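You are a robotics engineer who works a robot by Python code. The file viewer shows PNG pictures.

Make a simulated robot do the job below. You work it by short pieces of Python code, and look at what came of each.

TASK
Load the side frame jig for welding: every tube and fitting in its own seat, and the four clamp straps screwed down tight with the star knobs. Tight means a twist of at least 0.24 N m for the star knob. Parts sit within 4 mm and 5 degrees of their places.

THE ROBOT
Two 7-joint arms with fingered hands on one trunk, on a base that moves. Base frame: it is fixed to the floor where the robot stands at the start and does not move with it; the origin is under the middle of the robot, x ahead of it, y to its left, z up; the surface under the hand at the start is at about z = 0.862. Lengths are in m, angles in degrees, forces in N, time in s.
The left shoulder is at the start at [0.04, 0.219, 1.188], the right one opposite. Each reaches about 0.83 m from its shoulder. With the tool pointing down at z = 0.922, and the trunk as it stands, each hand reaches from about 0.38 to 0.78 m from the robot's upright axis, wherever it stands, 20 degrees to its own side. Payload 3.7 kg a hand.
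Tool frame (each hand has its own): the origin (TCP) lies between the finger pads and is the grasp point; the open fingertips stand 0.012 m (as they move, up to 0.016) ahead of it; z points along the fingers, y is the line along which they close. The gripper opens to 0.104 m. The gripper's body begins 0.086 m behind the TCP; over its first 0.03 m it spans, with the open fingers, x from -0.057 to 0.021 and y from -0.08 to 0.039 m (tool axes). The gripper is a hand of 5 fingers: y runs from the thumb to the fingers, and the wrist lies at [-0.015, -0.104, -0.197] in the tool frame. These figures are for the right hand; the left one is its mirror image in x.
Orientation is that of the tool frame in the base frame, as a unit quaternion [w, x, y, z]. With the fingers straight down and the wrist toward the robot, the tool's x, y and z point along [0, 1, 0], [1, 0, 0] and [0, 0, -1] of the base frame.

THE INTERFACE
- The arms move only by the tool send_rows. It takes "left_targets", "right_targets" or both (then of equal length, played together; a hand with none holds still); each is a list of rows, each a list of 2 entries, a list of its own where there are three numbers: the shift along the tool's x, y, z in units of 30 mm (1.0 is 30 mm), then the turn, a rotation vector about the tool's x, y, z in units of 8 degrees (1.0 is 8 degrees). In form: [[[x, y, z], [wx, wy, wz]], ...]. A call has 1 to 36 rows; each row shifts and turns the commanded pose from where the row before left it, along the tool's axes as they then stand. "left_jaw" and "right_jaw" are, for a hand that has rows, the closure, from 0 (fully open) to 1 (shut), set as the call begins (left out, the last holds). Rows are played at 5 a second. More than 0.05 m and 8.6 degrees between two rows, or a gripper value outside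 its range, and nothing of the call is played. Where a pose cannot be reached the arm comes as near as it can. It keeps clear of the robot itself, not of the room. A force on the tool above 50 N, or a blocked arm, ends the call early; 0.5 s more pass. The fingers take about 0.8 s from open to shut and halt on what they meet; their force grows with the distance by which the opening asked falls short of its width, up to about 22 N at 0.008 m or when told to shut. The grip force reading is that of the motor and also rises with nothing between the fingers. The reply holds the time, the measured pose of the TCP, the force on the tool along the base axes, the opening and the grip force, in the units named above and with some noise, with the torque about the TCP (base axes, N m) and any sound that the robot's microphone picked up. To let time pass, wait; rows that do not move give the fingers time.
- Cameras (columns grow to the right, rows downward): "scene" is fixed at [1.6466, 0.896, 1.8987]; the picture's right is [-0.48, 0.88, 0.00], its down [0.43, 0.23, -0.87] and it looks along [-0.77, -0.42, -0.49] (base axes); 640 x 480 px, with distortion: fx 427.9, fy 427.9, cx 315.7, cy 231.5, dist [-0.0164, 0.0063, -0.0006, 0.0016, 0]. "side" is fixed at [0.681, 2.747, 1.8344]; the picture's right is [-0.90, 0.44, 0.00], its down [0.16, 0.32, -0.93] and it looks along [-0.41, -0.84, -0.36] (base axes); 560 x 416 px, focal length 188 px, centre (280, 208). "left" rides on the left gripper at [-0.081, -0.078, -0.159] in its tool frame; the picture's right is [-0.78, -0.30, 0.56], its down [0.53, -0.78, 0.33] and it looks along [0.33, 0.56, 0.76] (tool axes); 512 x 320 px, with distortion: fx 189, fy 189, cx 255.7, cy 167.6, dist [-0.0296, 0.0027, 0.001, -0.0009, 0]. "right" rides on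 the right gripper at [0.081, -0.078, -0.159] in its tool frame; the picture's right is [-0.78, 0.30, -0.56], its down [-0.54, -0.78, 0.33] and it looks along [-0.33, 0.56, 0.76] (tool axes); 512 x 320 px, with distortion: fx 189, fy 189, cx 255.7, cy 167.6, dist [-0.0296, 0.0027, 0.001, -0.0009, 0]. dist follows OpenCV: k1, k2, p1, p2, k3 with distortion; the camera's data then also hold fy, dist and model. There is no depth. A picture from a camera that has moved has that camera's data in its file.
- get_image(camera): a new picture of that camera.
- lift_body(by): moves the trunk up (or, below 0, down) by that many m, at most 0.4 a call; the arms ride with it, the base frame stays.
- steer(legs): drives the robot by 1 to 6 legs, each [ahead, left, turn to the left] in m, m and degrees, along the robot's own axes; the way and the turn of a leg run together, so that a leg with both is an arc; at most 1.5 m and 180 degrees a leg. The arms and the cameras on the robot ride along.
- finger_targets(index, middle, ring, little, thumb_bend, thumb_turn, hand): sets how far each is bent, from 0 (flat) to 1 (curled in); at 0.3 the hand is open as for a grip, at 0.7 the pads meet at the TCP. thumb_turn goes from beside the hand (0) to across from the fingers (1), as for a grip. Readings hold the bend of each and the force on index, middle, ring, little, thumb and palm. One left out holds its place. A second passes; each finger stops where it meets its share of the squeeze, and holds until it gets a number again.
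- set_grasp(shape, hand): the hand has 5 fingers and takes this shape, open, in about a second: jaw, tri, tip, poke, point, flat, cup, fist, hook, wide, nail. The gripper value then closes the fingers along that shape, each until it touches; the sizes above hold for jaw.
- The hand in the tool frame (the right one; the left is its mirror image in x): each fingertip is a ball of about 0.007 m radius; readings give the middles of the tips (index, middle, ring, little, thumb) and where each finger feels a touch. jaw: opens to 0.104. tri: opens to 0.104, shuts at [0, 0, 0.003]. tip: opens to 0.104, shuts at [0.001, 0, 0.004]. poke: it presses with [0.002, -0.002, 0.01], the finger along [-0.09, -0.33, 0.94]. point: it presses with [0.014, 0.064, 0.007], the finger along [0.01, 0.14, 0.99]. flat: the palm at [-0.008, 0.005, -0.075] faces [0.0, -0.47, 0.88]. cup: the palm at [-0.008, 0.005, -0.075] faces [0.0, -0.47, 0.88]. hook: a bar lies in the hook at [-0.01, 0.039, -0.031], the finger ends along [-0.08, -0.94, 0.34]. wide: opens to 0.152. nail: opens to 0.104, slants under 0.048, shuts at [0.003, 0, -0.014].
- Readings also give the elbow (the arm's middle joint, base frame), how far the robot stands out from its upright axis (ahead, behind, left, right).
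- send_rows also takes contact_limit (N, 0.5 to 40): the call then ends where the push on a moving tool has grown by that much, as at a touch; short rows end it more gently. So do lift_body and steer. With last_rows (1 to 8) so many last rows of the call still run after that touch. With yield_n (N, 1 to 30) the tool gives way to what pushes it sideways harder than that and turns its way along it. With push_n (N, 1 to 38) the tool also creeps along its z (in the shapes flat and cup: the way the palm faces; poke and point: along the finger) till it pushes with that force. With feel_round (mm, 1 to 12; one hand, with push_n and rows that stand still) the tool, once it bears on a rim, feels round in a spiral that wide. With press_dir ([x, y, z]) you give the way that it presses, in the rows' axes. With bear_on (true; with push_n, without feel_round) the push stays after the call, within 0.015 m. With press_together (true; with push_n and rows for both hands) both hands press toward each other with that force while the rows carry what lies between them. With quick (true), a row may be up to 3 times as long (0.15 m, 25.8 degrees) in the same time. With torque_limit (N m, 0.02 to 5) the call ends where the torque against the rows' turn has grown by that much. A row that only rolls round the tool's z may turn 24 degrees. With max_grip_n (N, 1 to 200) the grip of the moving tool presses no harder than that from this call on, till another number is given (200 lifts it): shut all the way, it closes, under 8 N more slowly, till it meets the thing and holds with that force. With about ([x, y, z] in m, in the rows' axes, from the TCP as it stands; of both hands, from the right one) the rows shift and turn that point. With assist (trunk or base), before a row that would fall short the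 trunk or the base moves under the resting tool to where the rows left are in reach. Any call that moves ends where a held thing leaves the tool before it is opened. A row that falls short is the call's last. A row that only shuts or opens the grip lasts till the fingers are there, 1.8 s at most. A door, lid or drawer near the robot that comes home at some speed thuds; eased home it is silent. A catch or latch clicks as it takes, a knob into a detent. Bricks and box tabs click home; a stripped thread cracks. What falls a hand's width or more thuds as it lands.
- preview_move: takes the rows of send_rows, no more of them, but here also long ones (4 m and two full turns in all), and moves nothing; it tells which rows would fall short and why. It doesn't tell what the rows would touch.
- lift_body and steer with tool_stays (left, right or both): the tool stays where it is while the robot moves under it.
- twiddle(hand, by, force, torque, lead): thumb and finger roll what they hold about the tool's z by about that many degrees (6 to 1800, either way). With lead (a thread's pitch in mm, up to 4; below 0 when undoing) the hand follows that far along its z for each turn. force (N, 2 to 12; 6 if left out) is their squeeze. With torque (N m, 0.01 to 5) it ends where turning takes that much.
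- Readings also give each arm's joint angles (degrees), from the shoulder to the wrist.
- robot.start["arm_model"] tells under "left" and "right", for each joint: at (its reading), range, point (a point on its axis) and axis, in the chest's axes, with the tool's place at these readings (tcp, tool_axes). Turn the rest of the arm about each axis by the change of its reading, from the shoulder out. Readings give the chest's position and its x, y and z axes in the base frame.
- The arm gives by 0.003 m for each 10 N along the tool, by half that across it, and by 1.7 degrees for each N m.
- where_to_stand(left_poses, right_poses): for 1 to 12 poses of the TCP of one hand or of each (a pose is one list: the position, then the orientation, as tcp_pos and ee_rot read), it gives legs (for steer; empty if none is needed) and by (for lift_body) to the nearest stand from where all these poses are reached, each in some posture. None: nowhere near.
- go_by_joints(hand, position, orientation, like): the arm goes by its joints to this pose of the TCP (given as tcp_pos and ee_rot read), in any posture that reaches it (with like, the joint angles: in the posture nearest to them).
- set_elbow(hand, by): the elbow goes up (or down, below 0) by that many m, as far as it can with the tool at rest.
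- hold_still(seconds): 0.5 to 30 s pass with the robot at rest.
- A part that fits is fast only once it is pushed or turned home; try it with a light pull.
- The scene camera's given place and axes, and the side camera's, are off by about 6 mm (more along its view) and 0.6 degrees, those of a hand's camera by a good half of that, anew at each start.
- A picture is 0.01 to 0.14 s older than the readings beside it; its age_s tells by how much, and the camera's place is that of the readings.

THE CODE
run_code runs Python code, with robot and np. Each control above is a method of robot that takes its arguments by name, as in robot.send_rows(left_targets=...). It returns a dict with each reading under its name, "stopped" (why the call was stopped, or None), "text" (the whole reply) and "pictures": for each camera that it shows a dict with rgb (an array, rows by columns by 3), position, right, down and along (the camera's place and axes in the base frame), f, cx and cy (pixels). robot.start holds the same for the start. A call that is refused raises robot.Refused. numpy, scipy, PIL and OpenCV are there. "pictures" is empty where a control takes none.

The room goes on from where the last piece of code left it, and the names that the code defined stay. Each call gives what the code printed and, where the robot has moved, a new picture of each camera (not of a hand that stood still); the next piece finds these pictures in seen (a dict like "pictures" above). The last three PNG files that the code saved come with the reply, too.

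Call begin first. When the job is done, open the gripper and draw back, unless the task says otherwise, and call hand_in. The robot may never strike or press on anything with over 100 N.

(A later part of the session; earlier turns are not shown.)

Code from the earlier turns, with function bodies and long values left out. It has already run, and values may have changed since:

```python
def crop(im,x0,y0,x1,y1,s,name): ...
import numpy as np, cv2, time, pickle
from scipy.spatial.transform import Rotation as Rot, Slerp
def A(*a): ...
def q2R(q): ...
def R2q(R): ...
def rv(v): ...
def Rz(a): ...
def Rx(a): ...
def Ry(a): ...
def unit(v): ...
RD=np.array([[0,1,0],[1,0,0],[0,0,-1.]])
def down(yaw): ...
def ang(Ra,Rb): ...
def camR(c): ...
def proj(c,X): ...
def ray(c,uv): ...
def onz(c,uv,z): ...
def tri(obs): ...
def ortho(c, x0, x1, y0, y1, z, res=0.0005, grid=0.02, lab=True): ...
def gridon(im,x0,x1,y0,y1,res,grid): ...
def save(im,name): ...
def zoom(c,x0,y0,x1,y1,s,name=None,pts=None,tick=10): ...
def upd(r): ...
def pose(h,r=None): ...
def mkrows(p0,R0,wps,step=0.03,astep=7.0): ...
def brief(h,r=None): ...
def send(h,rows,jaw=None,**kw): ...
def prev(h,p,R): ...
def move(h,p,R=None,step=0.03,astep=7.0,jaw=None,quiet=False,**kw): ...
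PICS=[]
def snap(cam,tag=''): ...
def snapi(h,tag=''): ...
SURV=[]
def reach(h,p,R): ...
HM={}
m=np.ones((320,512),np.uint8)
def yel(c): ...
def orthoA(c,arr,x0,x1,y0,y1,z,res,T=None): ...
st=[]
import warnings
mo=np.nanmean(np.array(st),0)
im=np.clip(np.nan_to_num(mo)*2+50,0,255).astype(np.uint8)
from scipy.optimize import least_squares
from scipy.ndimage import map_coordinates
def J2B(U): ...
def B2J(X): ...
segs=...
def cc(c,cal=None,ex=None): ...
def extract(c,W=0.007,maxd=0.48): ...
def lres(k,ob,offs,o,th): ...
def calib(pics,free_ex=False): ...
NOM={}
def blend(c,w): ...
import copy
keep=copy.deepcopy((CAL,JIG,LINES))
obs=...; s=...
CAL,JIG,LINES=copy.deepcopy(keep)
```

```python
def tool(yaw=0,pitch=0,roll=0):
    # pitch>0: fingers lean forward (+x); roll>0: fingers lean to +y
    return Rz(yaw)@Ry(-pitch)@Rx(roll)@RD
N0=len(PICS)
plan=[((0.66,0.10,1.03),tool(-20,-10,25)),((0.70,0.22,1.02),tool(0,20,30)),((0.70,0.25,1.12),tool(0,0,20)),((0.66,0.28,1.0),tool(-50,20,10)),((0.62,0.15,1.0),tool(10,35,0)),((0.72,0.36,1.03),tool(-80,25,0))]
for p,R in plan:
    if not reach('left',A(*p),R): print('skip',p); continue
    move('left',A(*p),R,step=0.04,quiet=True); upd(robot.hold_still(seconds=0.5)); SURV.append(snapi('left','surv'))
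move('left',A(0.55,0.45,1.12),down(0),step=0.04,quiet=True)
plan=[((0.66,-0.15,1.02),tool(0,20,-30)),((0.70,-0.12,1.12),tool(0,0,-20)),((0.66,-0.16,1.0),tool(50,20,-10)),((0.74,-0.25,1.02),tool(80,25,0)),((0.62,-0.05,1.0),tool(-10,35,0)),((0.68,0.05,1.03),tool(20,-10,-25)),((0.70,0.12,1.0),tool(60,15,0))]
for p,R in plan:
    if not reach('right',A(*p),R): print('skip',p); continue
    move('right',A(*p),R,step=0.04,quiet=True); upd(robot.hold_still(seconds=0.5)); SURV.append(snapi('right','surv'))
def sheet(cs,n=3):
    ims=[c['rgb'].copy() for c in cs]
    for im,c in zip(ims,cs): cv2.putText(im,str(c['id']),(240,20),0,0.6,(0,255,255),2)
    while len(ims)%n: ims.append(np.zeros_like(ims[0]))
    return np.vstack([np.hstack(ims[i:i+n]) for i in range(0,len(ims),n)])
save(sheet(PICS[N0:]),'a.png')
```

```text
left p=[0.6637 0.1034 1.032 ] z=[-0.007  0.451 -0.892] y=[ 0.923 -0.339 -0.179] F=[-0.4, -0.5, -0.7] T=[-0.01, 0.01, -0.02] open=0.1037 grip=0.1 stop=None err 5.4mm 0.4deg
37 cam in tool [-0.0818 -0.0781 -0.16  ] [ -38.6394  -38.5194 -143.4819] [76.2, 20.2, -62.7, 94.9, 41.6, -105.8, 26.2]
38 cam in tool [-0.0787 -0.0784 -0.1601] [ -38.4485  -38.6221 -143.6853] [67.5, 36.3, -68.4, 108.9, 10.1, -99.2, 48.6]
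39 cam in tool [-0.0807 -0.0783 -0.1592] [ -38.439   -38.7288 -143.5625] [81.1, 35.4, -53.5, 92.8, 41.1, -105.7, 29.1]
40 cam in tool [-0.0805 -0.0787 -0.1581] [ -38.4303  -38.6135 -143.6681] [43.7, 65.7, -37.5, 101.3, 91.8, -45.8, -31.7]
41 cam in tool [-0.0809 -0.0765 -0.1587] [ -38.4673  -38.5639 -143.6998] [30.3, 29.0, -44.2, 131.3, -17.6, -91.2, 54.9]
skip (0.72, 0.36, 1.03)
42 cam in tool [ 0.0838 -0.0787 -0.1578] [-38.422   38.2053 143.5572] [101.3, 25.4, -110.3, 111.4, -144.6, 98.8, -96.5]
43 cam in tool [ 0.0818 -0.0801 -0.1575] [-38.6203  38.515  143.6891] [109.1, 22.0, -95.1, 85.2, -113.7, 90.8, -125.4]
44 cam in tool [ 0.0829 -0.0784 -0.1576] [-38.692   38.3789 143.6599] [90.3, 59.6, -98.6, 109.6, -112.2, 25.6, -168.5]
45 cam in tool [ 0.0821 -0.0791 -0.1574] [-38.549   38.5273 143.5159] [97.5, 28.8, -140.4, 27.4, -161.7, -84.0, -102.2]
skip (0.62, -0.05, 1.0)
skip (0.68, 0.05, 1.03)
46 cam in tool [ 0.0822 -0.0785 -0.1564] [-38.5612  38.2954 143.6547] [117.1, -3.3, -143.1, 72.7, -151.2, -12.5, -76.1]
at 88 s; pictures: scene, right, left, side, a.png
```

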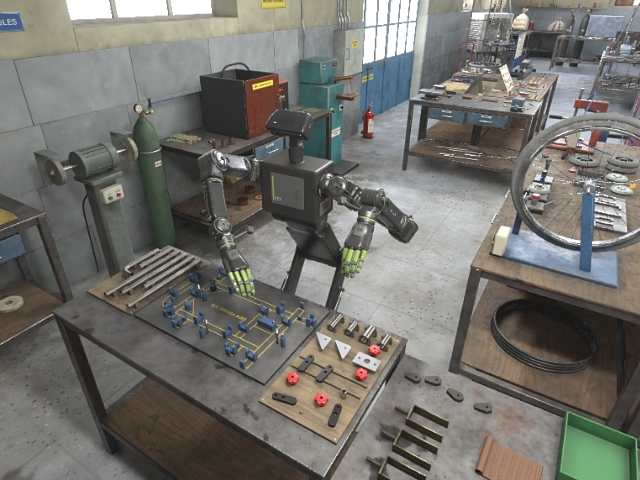

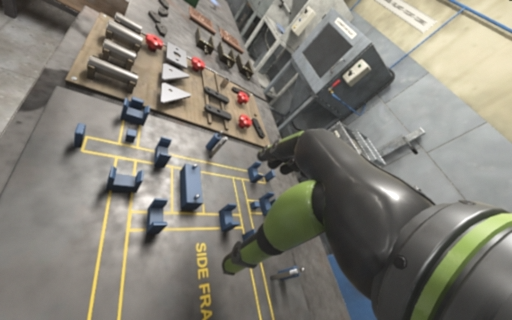

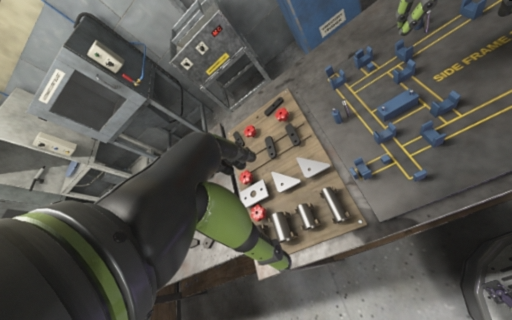

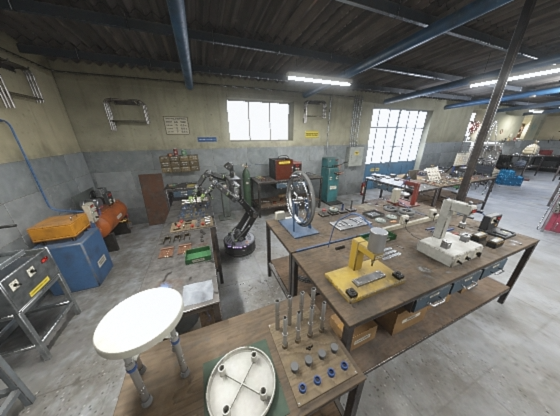

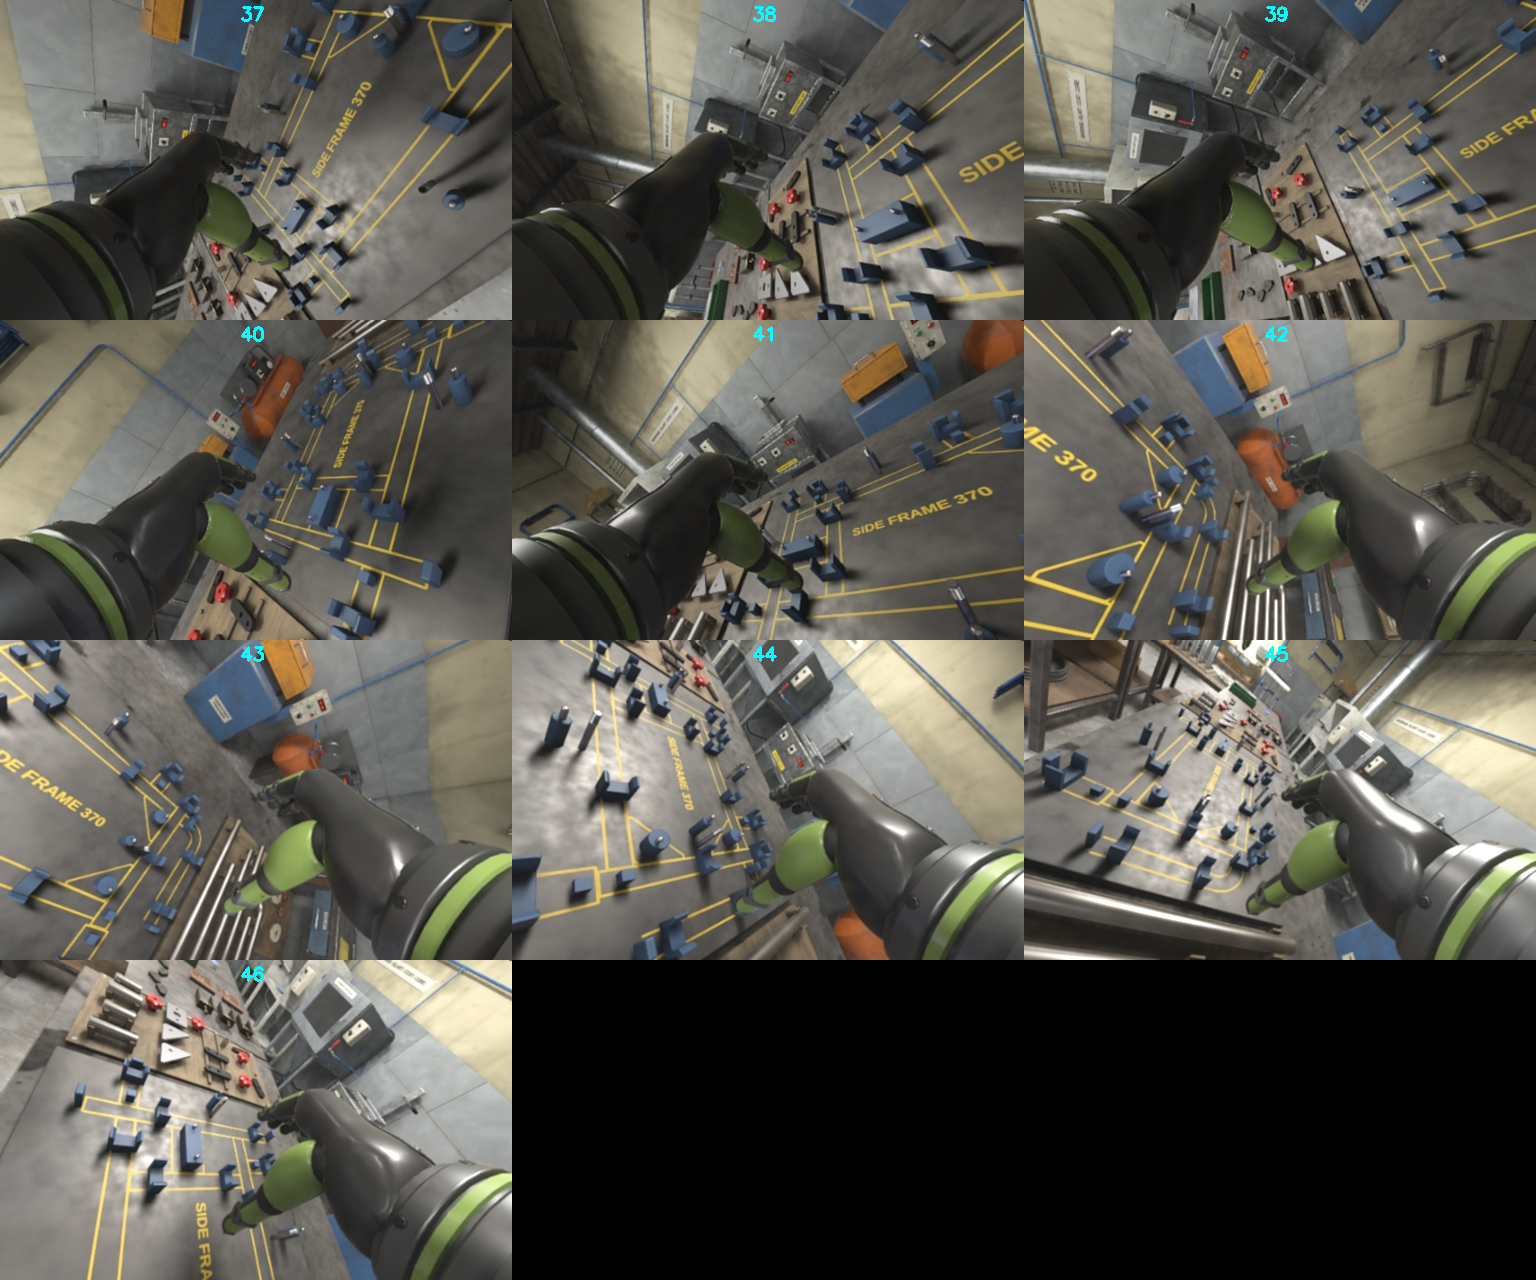

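```python
from scipy.sparse import lil_matrix
for h in('left','right'):
    cs=[c for c in PICS if c['cam']==h and c['id']>=10]
    NOM[h]=(np.mean([c['tR'].T@(c['position']-c['tp']) for c in cs],0),Rot.from_matrix([c['tR'].T@camR(c) for c in cs]).mean().as_matrix())
    print(h,NOM[h][0],np.std([c['tR'].T@(c['position']-c['tp']) for c in cs],0))
def toolest(c,w=0.55):
    t,Rm=NOM[c['cam']]; R1=camR(c)@Rm.T; R=R1@Rot.from_rotvec(w*Rot.from_matrix(R1.T@c['tR']).as_rotvec()).as_matrix()
    p=(1-w)*(c['position']-R1@t)+w*c['tp']; return p,R
def tl(c,ex=None):
    if 'P0' not in c: c['P0'],c['R0']=toolest(c)
    ex=c.get('ex',np.zeros(6)) if ex is None else ex
    return c['P0']+ex[:3]/1000, rv(ex[3:])@c['R0']
def mount(h,cal=None):
    cal=CAL[h] if cal is None else cal
    t,Rm=NOM[h]; return t+Rm@cal[:3]/1000, Rm@rv(cal[3:])
def cc(c,cal=None,ex=None):
    d=dict(c)
    if c['cam'] in NOM:
        p,R=tl(c,ex); t,Rm=mount(c['cam'],cal); d['position']=p+R@t; R2=R@Rm
    else:
        cal=CAL[c['cam']] if cal is None else cal
        R=camR(c); R2=R@rv(cal[3:6]); d['position']=c['position']+R@cal[:3]/1000
    d['right'],d['down'],d['along']=R2.T; return d
SG=A(0.5,0.5,0.5,0.08,0.08,0.08)
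def BA(pics,W=0.007):
    obs=[(c,extract(c,W)) for c in pics]; obs=[(c,o) for c,o in obs if len(o)>15]
    nL=len(LINES); n0=14+nL
    x0=np.r_[CAL['left'],CAL['right'],JIG['o'][2]*1000,JIG['th'],[L['off']*1000 for L in LINES],np.concatenate([c.get('ex',np.zeros(6)) for c,_ in obs])]
    def f(x):
        o=A(0.7,0.05,x[12]/1000); r=[]
        for i,(c,ob) in enumerate(obs):
            ex=x[n0+6*i:n0+6*i+6]
            e=lres(cc(c,x[0:6] if c['cam']=='left' else x[6:12],ex),ob,x[14:n0]/1000,o,x[13])/0.2
            r.append(np.sign(e)*np.sqrt(np.log1p(e*e))*0.7); r.append(ex/SG)
        r.append(np.r_[x[0:3]/3.5,x[3:6]/0.35,x[6:9]/3.5,x[9:12]/0.35,(x[12]-862)/1.0])
        return np.concatenate(r)
    m=len(f(x0)); sp=lil_matrix((m,len(x0)),dtype=int); sp[:,:n0]=1; k=0
    for i,(c,ob) in enumerate(obs): sp[k:k+len(ob)+6,n0+6*i:n0+6*i+6]=1; k+=len(ob)+6
    from scipy.optimize._numdiff import approx_derivative, group_columns
    g=group_columns(sp); x=x0.copy()
    for it in range(12):
        r=f(x); J=approx_derivative(f,x,sparsity=(sp,g),abs_step=1e-4,method='2-point').toarray()
        dx=np.linalg.solve(J.T@J+1e-6*np.eye(len(x)),-J.T@r); a=1
        while (f(x+a*dx)**2).sum()>(r**2).sum() and a>0.01: a/=2
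        x=x+a*dx
    CAL['left']=x[0:6];CAL['right']=x[6:12];JIG['o'][2]=x[12]/1000;JIG['th']=x[13]
    for L,v in zip(LINES,x[14:n0]): L['off']=v/1000
    for i,(c,ob) in enumerate(obs): c['ex']=x[n0+6*i:n0+6*i+6]
    print('cal',x[:14],'cost',(f(x)**2).sum(),m); print(' sd',np.sqrt(np.diag(np.linalg.inv(J.T@J)))[:14])
    return obs
t0=time.time()
for i in range(2): obs=BA(SURV+[PICS[11]]); print(time.time()-t0)
print([float(round(L['off']*1000,1)) for L in LINES])
for c,ob in obs:
    r=lres(cc(c),ob,np.array([L['off'] for L in LINES]),JIG['o'],JIG['th'])
    print(c['id'],c['cam'],len(ob),'med %.2f'%np.median(abs(r)),np.round(c['ex'],2))
```

```text
left [-0.0813 -0.0781 -0.159 ] [0.0011 0.0006 0.0009]
right [ 0.0819 -0.0787 -0.1573] [0.0007 0.0007 0.0007]
cal [ -1.5398   1.2131  -4.6097   0.1224  -0.1239  -0.0753   1.7148   1.6778   0.4955   0.1195   0.3307   0.3771 862.7437  -3.3672] cost 847.8090619082274 7269
 sd [0.3683 0.3345 0.3336 0.0339 0.0302 0.0304 0.4082 0.314  0.3231 0.0349 0.0338 0.0322 0.3831 0.0316]
45.38477110862732
cal [ -1.5415   1.2419  -4.5508   0.1243  -0.121   -0.0778   1.6527   1.712    0.5437   0.124    0.3341   0.3812 862.6961  -3.3665] cost 874.1638305298582 7171
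 sd [0.3694 0.3357 0.3344 0.034  0.0305 0.0306 0.4098 0.3154 0.3247 0.035  0.0347 0.0322 0.3841 0.0317]
85.96407747268677
[217.6, 193.2, 112.3, 88.6, -177.5, -201.9, -249.9, -273.9, 144.0, 116.9, -106.1, -133.2, -172.9, -206.9, 109.7, 85.6, -90.5, -114.6, 12.6, -37.5, -90.5, -114.6]
12 right 281 med 0.07 [-0.14 -0.07 -0.5   0.05  0.05 -0.03]
13 right 327 med 0.07 [ 1.25 -0.88  0.75 -0.04  0.02  0.06]
14 right 213 med 0.06 [-0.31  0.18  0.1   0.06  0.01  0.03]
15 right 309 med 0.05 [-0.07 -0.33 -0.78  0.02 -0.03  0.05]
16 right 131 med 0.05 [ 0.34  0.41 -0.03  0.01 -0.04  0.03]
17 right 182 med 0.05 [ 0.5   0.12  0.45  0.02 -0.03 -0.02]
18 right 246 med 0.06 [-0.27 -0.13 -0.12  0.02  0.01 -0.05]
19 right 151 med 0.05 [-0.68 -0.32  0.2   0.02  0.01  0.01]
20 right 135 med 0.05 [ 0.26 -0.17 -0.01 -0.01 -0.02 -0.03]
24 left 76 med 0.04 [ 0.24  0.27 -0.1   0.02 -0.04 -0.03]
27 left 167 med 0.05 [ 0.57 -0.47 -0.22 -0.   -0.06 -0.05]
28 left 225 med 0.05 [-0.38 -0.34 -0.33 -0.05 -0.04  0.03]
29 left 298 med 0.04 [-0.54  0.46  0.46 -0.01  0.    0.  ]
30 left 248 med 0.04 [ 0.56 -0.41 -0.65 -0.02 -0.04  0.07]
31 left 269 med 0.05 [ 0.07 -0.14 -0.56  0.05  0.    0.02]
32 left 315 med 0.06 [-0.25 -0.44 -0.24  0.    0.01  0.09]
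33 left 176 med 0.05 [ 0.37 -0.27  0.07  0.05 -0.04 -0.04]
34 left 278 med 0.05 [ 0.67 -0.04  0.05  0.   -0.05  0.  ]
35 left 241 med 0.05 [ 0.1   0.29  0.64  0.01 -0.05  0.05]
36 left 184 med 0.06 [ 0.25  0.09 -0.37  0.01  0.01 -0.04]
37 left 275 med 0.06 [-0.92  0.51  0.28 -0.04  0.08 -0.01]
38 left 237 med 0.06 [-0.81 -0.47  0.44 -0.05  0.05  0.01]
39 left 313 med 0.05 [0.11 0.89 0.3  0.03 0.04 0.02]
40 left 267 med 0.05 [-0.47  0.13  0.2   0.09  0.03  0.  ]
41 left 175 med 0.07 [ 0.32 -0.53  0.33 -0.03  0.02 -0.04]
42 right 176 med 0.05 [-0.52  0.75 -0.55 -0.03  0.01 -0.02]
43 right 212 med 0.06 [-0.27 -0.29  0.09 -0.04 -0.01  0.01]
44 right 254 med 0.06 [-0.27  0.48 -0.29  0.02  0.03 -0.02]
45 right 140 med 0.07 [ 0.54  0.05  0.18  0.01 -0.03 -0.1 ]
46 right 216 med 0.08 [-0.38  0.39  0.34 -0.1  -0.05 -0.03]
11 right 255 med 0.06 [ 0.24  0.37 -0.29  0.05 -0.01  0.04]
at 88 s; pictures: none, as the robot has not moved
```

```python
JP=[c for c,_ in obs]
pickle.dump((PICS,CAL,JIG,LINES,NOM),open('pics.pkl','wb'))
def blue(c):
    f=cv2.GaussianBlur(c['rgb'].astype(np.float32),(0,0),0.5)
    return (f[...,2]-f[...,0])/(f[...,2]+f[...,0]+10)
for c in JP: c['bl']=blue(c).astype(np.float32); c['k']=cc(c)
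def carve(U,thr=0.12,maxd=0.55):
    X=J2B(U); n=np.zeros(len(U),np.int16); miss=np.zeros(len(U),np.float32)
    for c in JP:
        uv=np.nan_to_num(proj(c['k'],X),nan=-100)
        ok=(uv[:,0]>1)&(uv[:,0]<510)&(uv[:,1]>1)&(uv[:,1]<318)&(np.linalg.norm(X-c['k']['position'],axis=1)<maxd)
        i=np.where(ok)[0]; u=uv[i]
        hm=HM[c['cam']][np.round(u[:,1]).astype(int),np.round(u[:,0]).astype(int)]>0; i=i[hm];u=u[hm]
        b=map_coordinates(c['bl'],[u[:,1],u[:,0]],order=1)
        n[i]+=1; miss[i]+=b<thr
    return n,miss
us=np.arange(0.215,-0.215,-0.001); vs=np.arange(0.32,-0.3,-0.001)
G=np.stack(list(np.meshgrid(us,vs,indexing='ij'))+[np.full((len(us),len(vs)),0.004)],-1)
n,miss=carve(G.reshape(-1,3)); foot=((miss<=0.25*n)&(n>=3)).reshape(G.shape[:2])
foot=cv2.dilate(foot.astype(np.uint8),np.ones((7,7)))>0
idx=np.argwhere(foot); ws=np.arange(0.001,0.056,0.001)
U=np.repeat(G[foot][:,None],len(ws),1); U[...,2]=ws
n,miss=carve(U.reshape(-1,3)); occ=((miss<=0.12*n)&(n>=3)).reshape(len(idx),len(ws))
H=np.zeros(foot.shape); H[foot]=np.where(occ.any(1),len(ws)-np.argmax(occ[:,::-1],1),0)
im=cv2.applyColorMap(np.clip(H*5,0,255).astype(np.uint8),cv2.COLORMAP_TURBO)[...,::-1].copy(); im[H==0]=0
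im=cv2.resize(im,None,fx=2.5,fy=2.5,interpolation=cv2.INTER_NEAREST)
save(gridon(im,-0.215,0.2155,-0.3,0.3205,0.0004,0.02),'a.png')
from scipy.ndimage import label,find_objects
lab,nl=label(H>3)
for i,sl in enumerate(find_objects(lab)):
    if (lab[sl]==i+1).sum()<30: continue
    hh=H[sl][lab[sl]==i+1]
    print(i,'u %.0f..%.0f v %.0f..%.0f'%(us[sl[0].stop-1]*1e3,us[sl[0].start]*1e3,vs[sl[1].stop-1]*1e3,vs[sl[1].start]*1e3),'h',np.percentile(hh,[25,50,90,100]))
```

```text
0 u 181..196 v 199..213 h [19. 23. 27. 29.]
1 u 140..180 v 112..149 h [17. 24. 32. 39.]
2 u 139..176 v -139..-101 h [20. 26. 34. 41.]
3 u 127..153 v 189..222 h [15. 21. 29. 33.]
4 u 112..151 v -210..-171 h [19. 27. 35. 44.]
9 u 114..128 v 126..135 h [10. 12. 17. 19.]
10 u 113..128 v -124..-115 h [13. 15. 18. 19.]
11 u 78..120 v 60..75 h [15. 25. 35. 39.]
12 u 79..120 v -226..-211 h [17. 22. 35. 42.]
13 u 78..119 v -75..-60 h [19. 26. 36. 39.]
15 u 52..77 v -167..-145 h [22. 27. 34. 37.]
16 u 38..56 v 84..118 h [15. 23. 30. 33.]
19 u 28..48 v -280..-242 h [21. 28. 34. 43.]
20 u 30..44 v 251..264 h [25. 29. 37. 39.]
21 u -11..5 v -207..-173 h [19. 27. 34. 38.]
23 u -10..3 v -144..-131 h [24.75 30.   37.   39.  ]
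28 u -27..-9 v 120..185 h [11. 17. 25. 28.]
31 u -65..-50 v 189..204 h [12. 20. 29. 32.]
32 u -70..-56 v 84..103 h [10.  15.  27.2 31. ]
33 u -69..-57 v 105..119 h [27. 30. 32. 33.]
35 u -65..-60 v -166..-158 h [17. 19. 21. 21.]
36 u -76..-61 v -279..-241 h [24. 30. 36. 39.]
38 u -81..-63 v -165..-147 h [ 7. 11. 18. 23.]
41 u -92..-85 v -89..-76 h [31. 33. 38. 39.]
42 u -118..-86 v 266..284 h [10.  26.  34.9 37. ]
43 u -90..-86 v 147..156 h [28. 31. 35. 36.]
44 u -103..-94 v -270..-252 h [25.5 29.  33.  34. ]
46 u -110..-97 v 290..299 h [21. 24. 27. 28.]
47 u -108..-97 v -195..-185 h [10. 13. 17. 18.]
52 u -120..-111 v -90..-76 h [25. 30. 32. 34.]
53 u -118..-114 v 144..156 h [25. 27. 30. 31.]
54 u -141..-131 v -196..-184 h [ 7.  9. 13. 15.]
55 u -160..-149 v -25..-15 h [21. 30. 35. 36.]
56 u -161..-156 v 199..214 h [20. 23. 31. 35.]
57 u -180..-165 v -215..-168 h [17. 27. 42. 49.]
58 u -194..-186 v -199..-182 h [26. 28. 33. 35.]
at 88 s; pictures: a.png
```

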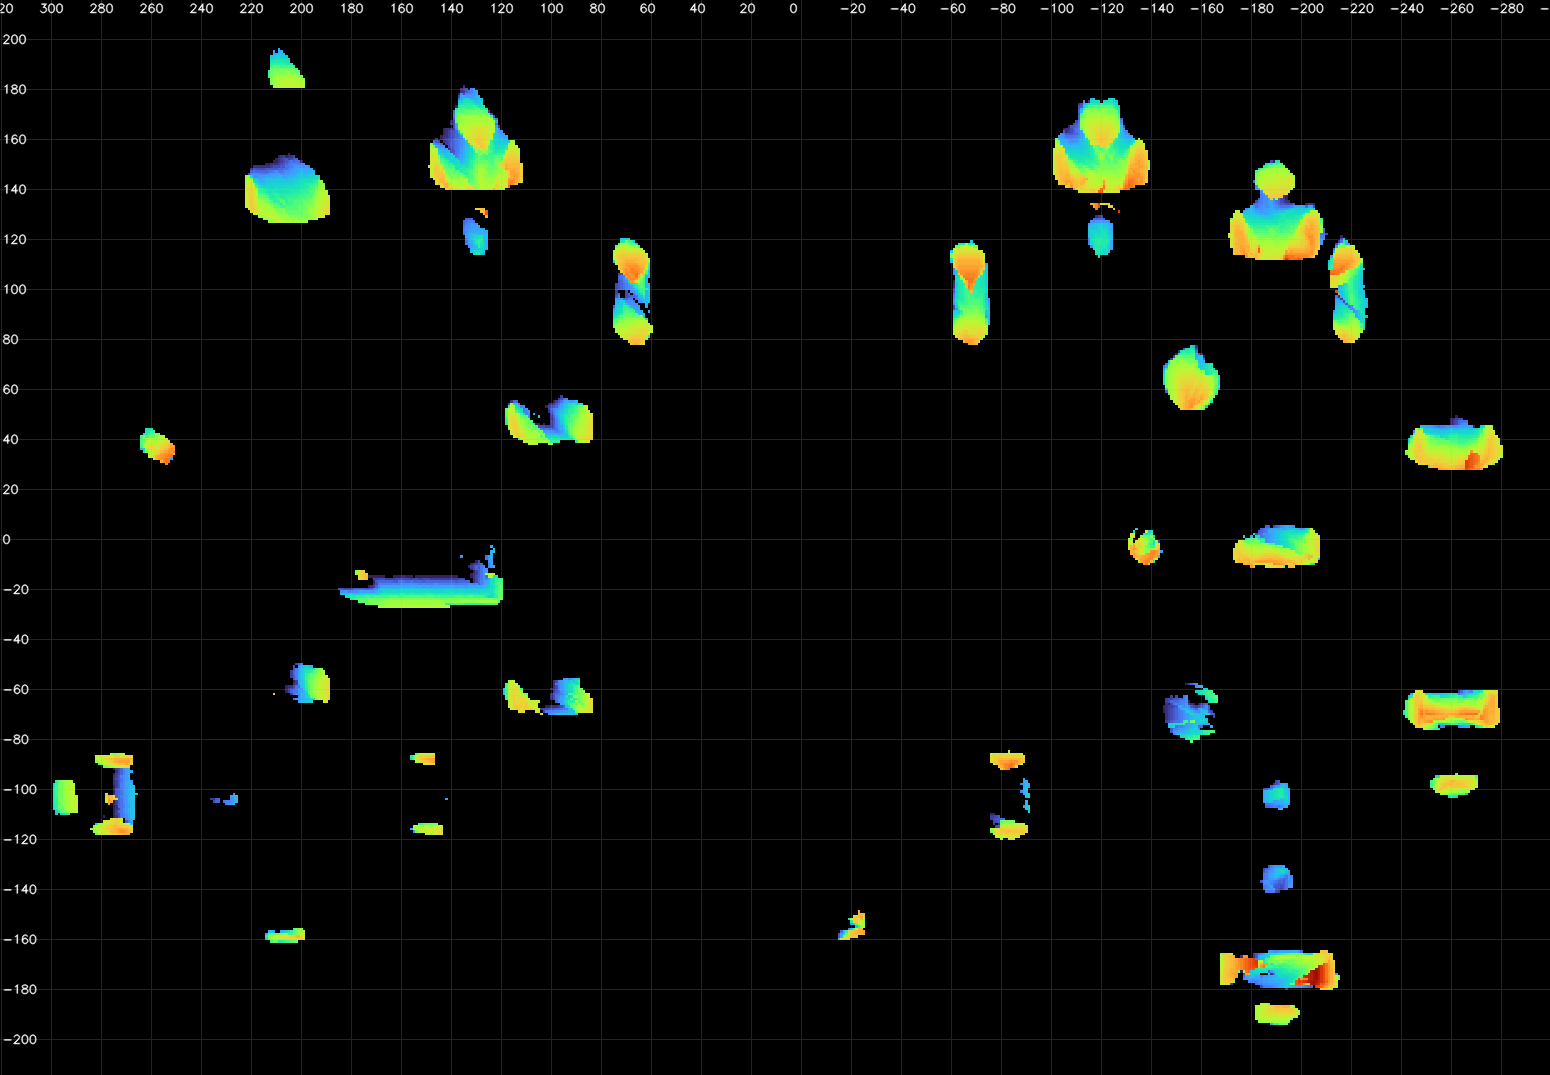

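```python
def vcam(k,X,half,px):
    a=unit(X-k['position']); d=np.linalg.norm(X-k['position'])
    up=A(0,0,1) if abs(a[2])<0.985 else A(1,0,0)
    r=unit(np.cross(a,up)); dn=np.cross(a,r)
    return dict(position=k['position'],right=r,down=dn,along=a,f=px/2/half*d,cx=px/2,cy=px/2)
def vview(c,X,half=0.035,px=300,wires=None,gam=0.75,k=None,col=(255,0,255)):
    k=cc(c) if k is None else k; v=vcam(k,X,half,px)
    g=np.stack(np.meshgrid(np.arange(px),np.arange(px)),-1).astype(float)
    d=np.concatenate([(g-px/2)/v['f'],np.ones((px,px,1))],-1)@camR(v).T
    uv=np.nan_to_num(proj(k,k['position']+d),nan=-100).astype(np.float32)
    im=cv2.remap(c['rgb'],uv[...,0],uv[...,1],cv2.INTER_LANCZOS4)
    hi=max(np.percentile(im,99.5),120); im=(255*np.clip(im/hi,0,1)**gam).astype(np.uint8)
    if wires is not None:
        o=im.copy()
        for w in wires:
            p=proj(v,np.asarray(w).reshape(-1,3))
            if not np.isfinite(p).all(): continue
            if len(p)==1: cv2.circle(o,tuple(np.round(p[0]*16).astype(int)),32,col,-1,cv2.LINE_AA,4)
            else: cv2.polylines(o,[np.round(p*16).astype(np.int32)],False,col,1,cv2.LINE_AA,4)
        im=cv2.addWeighted(im,0.35,o,0.65,0)
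    cv2.putText(im,str(c.get('id','')),(3,14),0,0.45,(0,255,255),1,cv2.LINE_AA)
    return im,v
def visible(c,X,mg=8,k=None):
    k=cc(c) if k is None else k; uv=proj(k,X); Hh,Ww=c['rgb'].shape[:2]
    if not np.isfinite(uv).all() or uv[0]<mg or uv[0]>Ww-mg or uv[1]<mg or uv[1]>Hh-mg: return 0
    if c['cam'] in HM and not HM[c['cam']][int(uv[1]),int(uv[0])]: return 0
    z=(X-k['position'])@k['along']; return k['f']/z/1000
def best(X,pics,n=5,mg=14):
    s=[(visible(c,X,mg),c['id'],c) for c in pics]; s=sorted([a for a in s if a[0]>0],key=lambda a:-a[0]); return [a[2] for a in s[:n]]
VV={}
def multi(targets,pics,n=5,half=0.035,px=300,wires=None,name='a.png',gam=0.75):
    rows=[]
    for ti,X in enumerate(targets):
        ims=[]
        for j,c in enumerate(best(X,pics,n)):
            im,v=vview(c,X,half,px,wires,gam); ims.append(im); VV[(name,ti,j)]=(v,px)
        while len(ims)<n: ims.append(np.zeros((px,px,3),np.uint8))
        rows.append(np.hstack(ims))
    save(np.vstack(rows),name)
def vtri(pts,name='a.png'):
    ob=[]
    px=VV[(name,0,0)][1]
    for x,y in pts:
        v,px=VV[(name,int(y//px),int(x//px))]; ob.append((v,(x%px,y%px)))
    X,e=tri(ob); return X,np.round(e,1)
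def box(u0,u1,v0,v1,w0,w1):
    c=np.array([[u0,v0],[u1,v0],[u1,v1],[u0,v1],[u0,v0]],float)
    o=[np.c_[c,np.full(5,w)] for w in(w0,w1)]+[np.array([[*p,w0],[*p,w1]]) for p in c[:4]]
    return [J2B(x/1000) for x in o]
def circ(X,r,n=A(0,0,1),N=33):
    a=unit(np.cross(n,A(1,0.01,0.02))); b=np.cross(n,a); t=np.linspace(0,2*np.pi,N)
    return X+r*(np.cos(t)[:,None]*a+np.sin(t)[:,None]*b)
def Jm(u,v,w): return J2B(A(u,v,w)/1000)
multi([Jm(-102,-83,15),Jm(-102,150,15),Jm(-178,-190,15),Jm(-102,280,15)],JP,5,0.035,300)
```

```text
at 88 s; pictures: a.png
```

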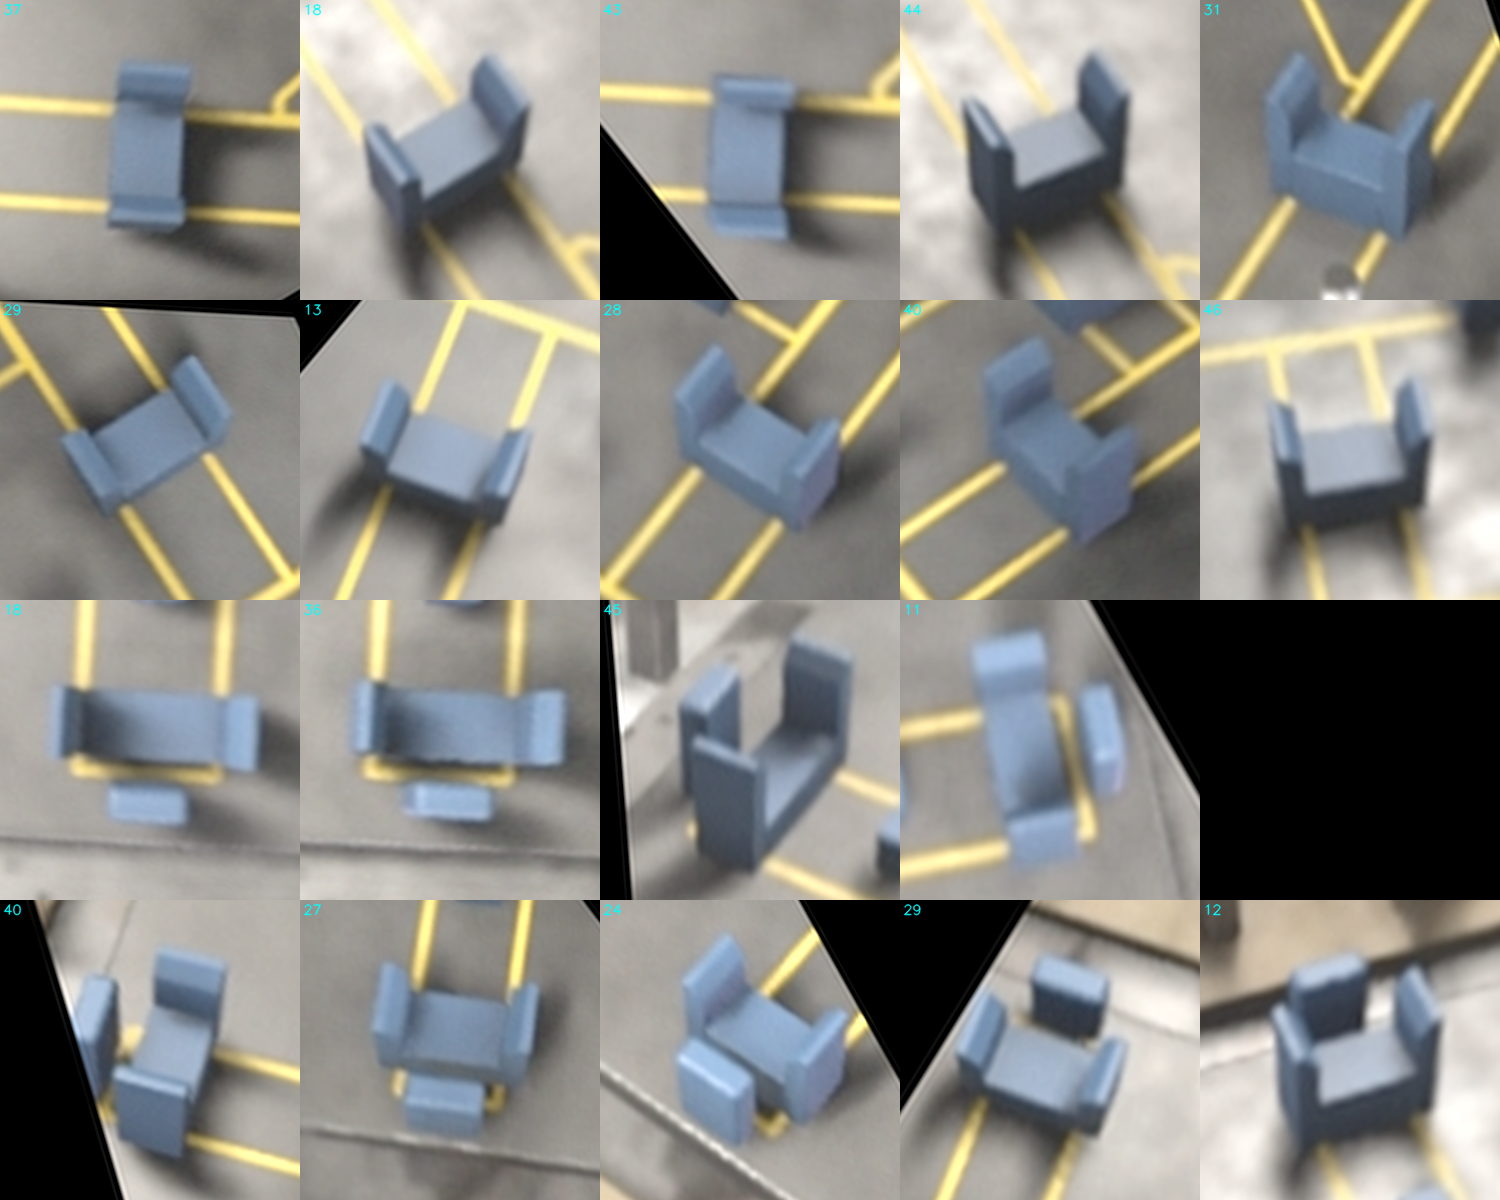

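```python
def jt(pts,name='a.png'):
    X,e=vtri(pts,name); print(np.round(B2J(X)*1000,1),e); return B2J(X)*1000
jt([(489,56),(1094,52),(1300,54),(120,64)])
jt([(1014,182),(420,200),(112,198)])
jt([(1103,148),(502,150)])
jt([(1130,92),(530,100),(192,68)])
jt([(1306,492),(385,468),(112,492)])
multi([Jm(-155,-20,30),Jm(38,250,30),Jm(-68,-156,20),Jm(-13,150,20)],JP,5,0.045,300,name='b.png')
```

```text
[-89.2 -78.7  42. ] [ 1.2 13.  15.4 23.4]
[-110.6  -78.4   -2.4] [13.4 21.1 14.2]
[-92.9 -91.3  19.7] [1.1 1.1]
[-85.5 -89.9  34.2] [1.3 2.3 1.2]
[-106.8  148.6   -3.5] [26.2 44.8 66.5]
at 88 s; pictures: b.png
```

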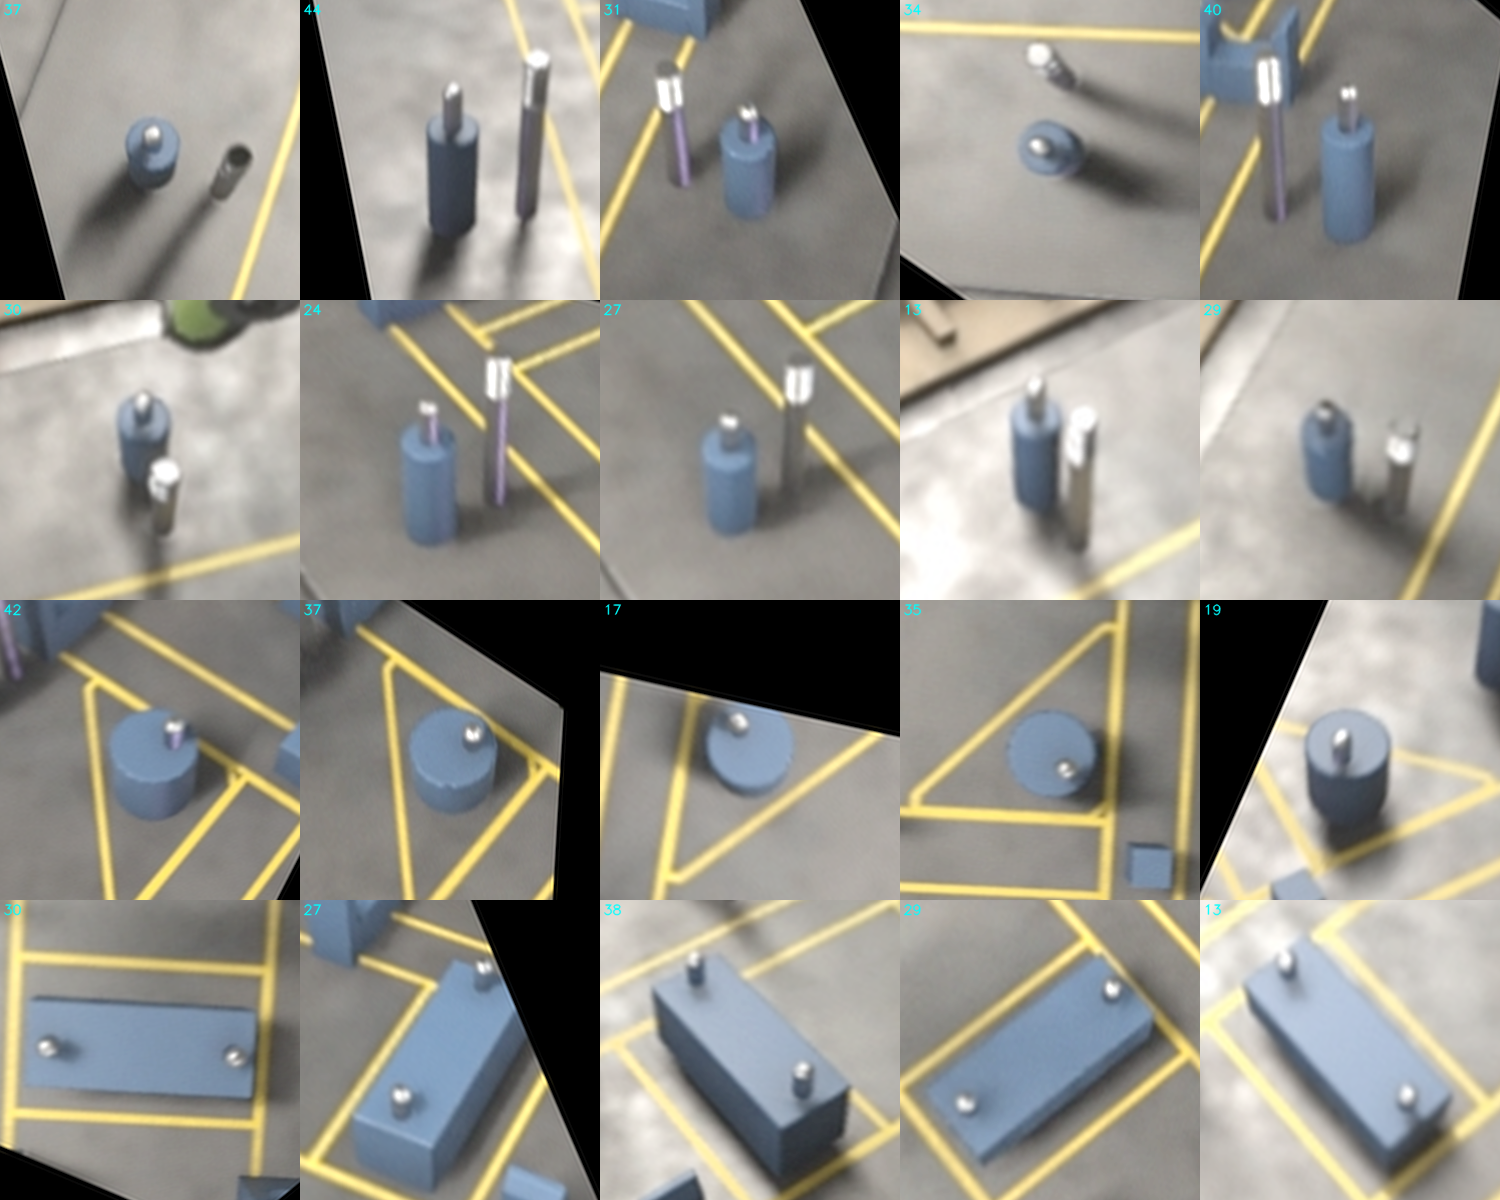

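```python
n='b.png'
print('post1'); jt([(153,142),(453,128),(749,138),(1046,148),(1348,128)],n); jt([(152,131),(453,86),(748,108),(1039,146),(1349,88)],n); jt([(239,155),(538,58),(667,70),(1038,54),(1270,58)],n); jt([(219,192),(526,215),(681,182),(1070,82),(1277,218)],n)
print('post2'); jt([(143,418),(428,440),(729,445),(1035,415),(1327,425)],n); jt([(143,397),(428,403),(729,416),(1035,380),(1326,405)],n); jt([(165,470),(499,360),(800,364),(1084,417),(1404,428)],n)
print('gus1'); jt([(154,750),(453,750),(750,745),(1052,753),(1348,744)],n); jt([(175,724),(473,731),(738,720),(1067,769),(1341,734)],n)
print('plate'); jt([(47,1047),(401,1093),(803,1068),(965,1103),(1285,958)],n); jt([(234,1057),(484,967),(695,957),(1112,987),(1407,1090)],n)
jt([(26,1088),(435,1147),(848,1087),(986,1157),(1305,938)],n); jt([(27,1000),(355,1115),(783,1131),(928,1088),(1247,988)],n)
multi([Jm(150,-15,30),Jm(-3,-148,30),Jm(62,-156,20),Jm(105,-205,20)],JP,5,0.045,300,name='a.png')
```

```text
post1
[-154.5  -19.4   38.3] [1.7 1.6 1.8 1.6 0.9]
[-154.6  -19.4   53.7] [1.5 2.2 0.3 2.2 1.6]
[-130.6  -19.3   60.9] [0.9 3.3 1.8 1.  4.5]
[-130.7  -20.1   -2.5] [0.5 3.  2.3 3.1 0.4]
post2
[ 38.  257.6  38.7] [1.2 1.3 0.6 1.  2.5]
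[ 37.8 257.7  53.8] [1.4 1.6 1.3 1.7 1.2]
[ 37.7 234.   60. ] [0.9 4.5 2.9 5.3 1. ]
gus1
[ -69.1 -156.    22.4] [2.6 1.  0.7 2.  2.7]
[ -73.2 -160.    35.1] [2.4 0.7 1.  1.7 1.9]
plate
[ -6.  172.3  11.1] [40.6 20.9 92.2 23.  51.5]
[-19.  136.   59.1] [42.2 33.8 78.2 10.7 53.4]
[-11.2 173.5   6.8] [ 70.5  29.6 147.5  54.   69.2]
[ -0.5 177.5 -12.2] [37.9 52.7 99.5 35.  79.5]
at 88 s; pictures: a.png
```

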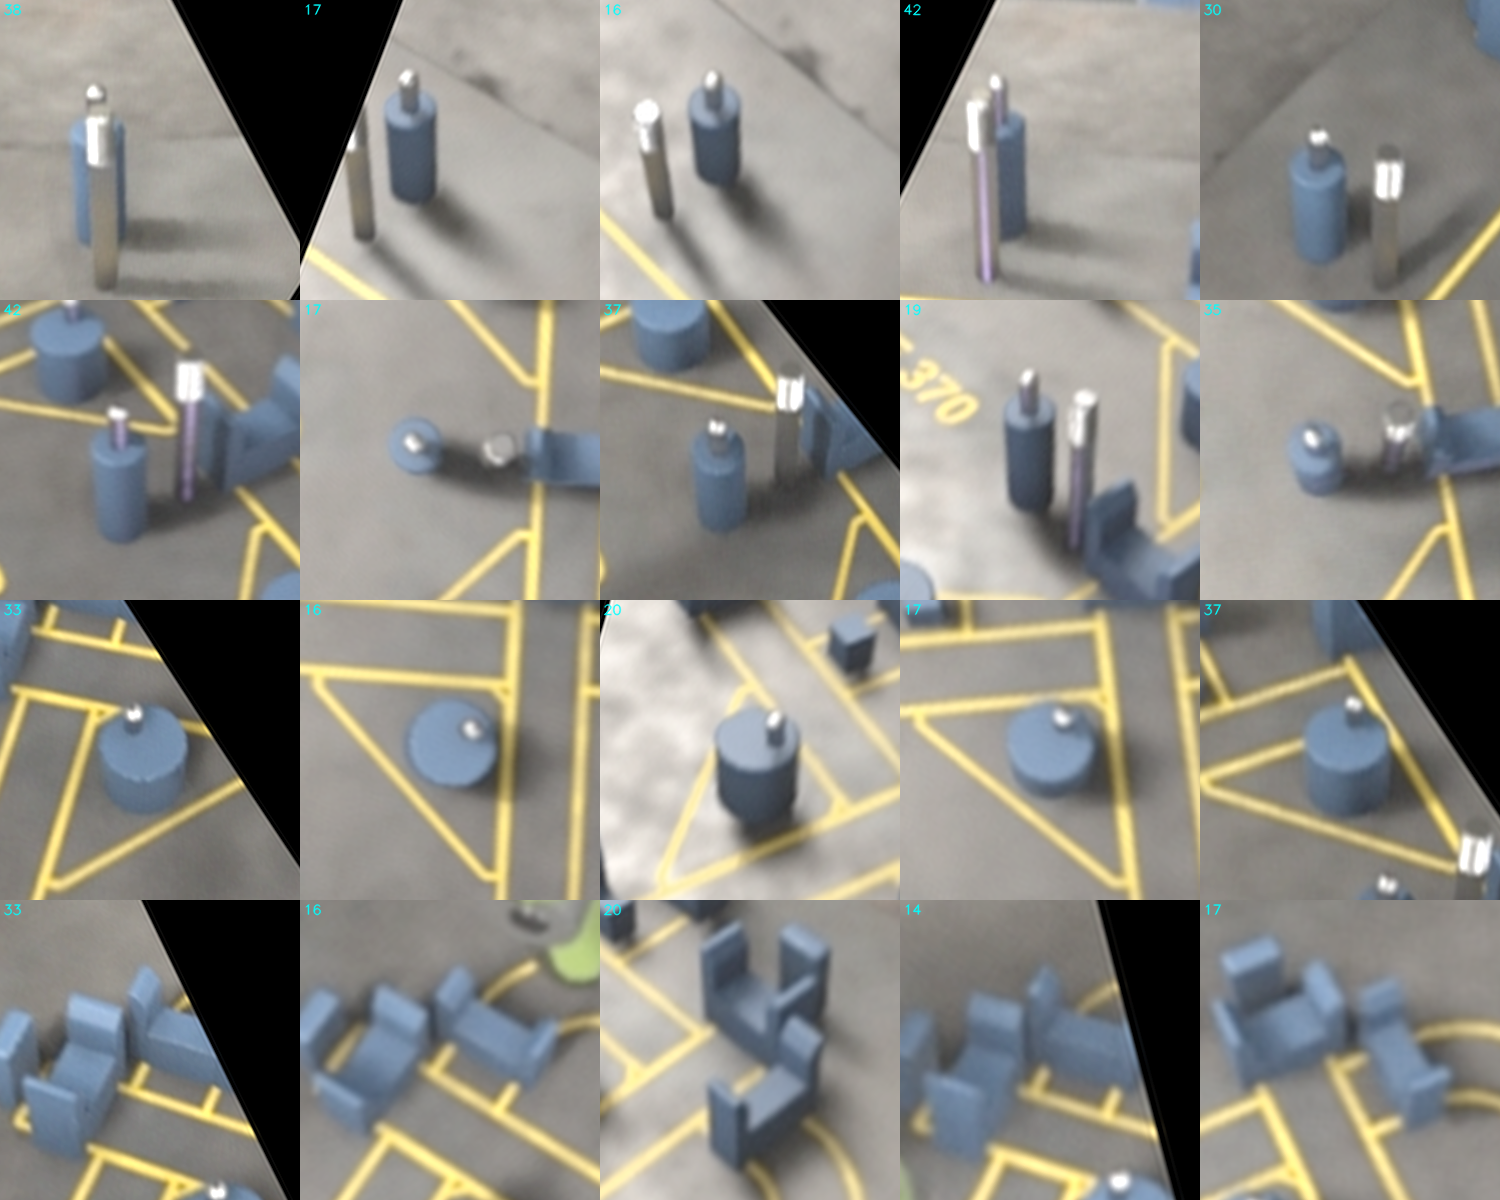

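```python
n='a.png'
print('post3'); jt([(410,105),(714,100),(1318,162)],n); jt([(95,88),(408,73),(713,73),(997,77),(1318,131)],n); jt([(97,112),(647,110),(978,97),(1389,153)],n); 
print('post4'); jt([(118,443),(415,445),(718,444),(1029,410),(1314,443)],n); jt([(117,409),(413,443),(717,423),(1029,372),(1312,434)],n); jt([(191,362),(500,448),(791,370),(1085,400),(1399,414)],n)
print('gus2'); jt([(143,742),(453,743),(757,738),(1051,742),(1347,740)],n); jt([(134,709),(472,730),(776,714),(1062,716),(1354,700)],n)
n='b.png'
print('plate'); jt([(47,1047),(401,1090),(695,955),(965,1103),(1407,1090)],n);jt([(47,1047),(401,1090),(695,955),(965,1103),(1285,956)],n); jt([(234,1057),(484,965),(803,1066),(1112,987),(1407,1088)],n);jt([(234,1057),(484,965),(803,1066),(1112,987),(1285,956)],n)
st=[]
for c in JP:
    im,w,X=orthoA(c['k'],yel(c),-0.215,0.215,-0.3,0.32,0,0.0004,T=J2B)
    bl,_,_=orthoA(c['k'],c['bl'],-0.215,0.215,-0.3,0.32,0,0.0004,T=J2B)
    d=np.linalg.norm(X-c['k']['position'],axis=-1)
    st.append(np.where((w>0)&(d<0.46)&(bl<0.07),im,np.nan).astype(np.float32))
mo=np.nanmedian(np.array(st),0); del st
im=np.clip(np.nan_to_num(mo,nan=-30)*1.7+50,0,255).astype(np.uint8)
save(gridon(cv2.cvtColor(im,cv2.COLOR_GRAY2RGB),-0.215,0.215,-0.3,0.32,0.0004,0.02),'c.png')
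```

```text
post3
[150.1   0.5  39.7] [0.7 1.3 0.8]
[150.1   0.6  53.5] [1.6 0.3 2.6 0.6 2. ]
[126.    0.9  61.1] [1.6 2.4 1.1 2.4]
post4
[  -2.  -137.8   39.1] [1.7 2.3 2.9 2.  3.1]
[  -2.5 -137.6   53.7] [1.4 2.  1.4 2.  2.3]
[  -2.6 -161.5   60.4] [4.  2.8 2.  3.1 1.5]
gus2
[  63.9 -156.1   23.6] [1.2 0.6 2.3 2.  2.3]
[  67.6 -159.8   35.8] [0.4 1.1 3.2 1.5 1.4]
plate
[-10.7 168.5  27.1] [ 41.7  19.2  47.   40.5 133.3]
[-12.4 180.2  35.3] [1.4 1.  1.4 3.  1.3]
[-12.3 126.7  35. ] [0.5 2.4 1.2 1.7 3.2]
[-16.5 138.5  53.8] [ 41.6  15.7  76.5  24.6 123.9]
at 88 s; pictures: c.png
```

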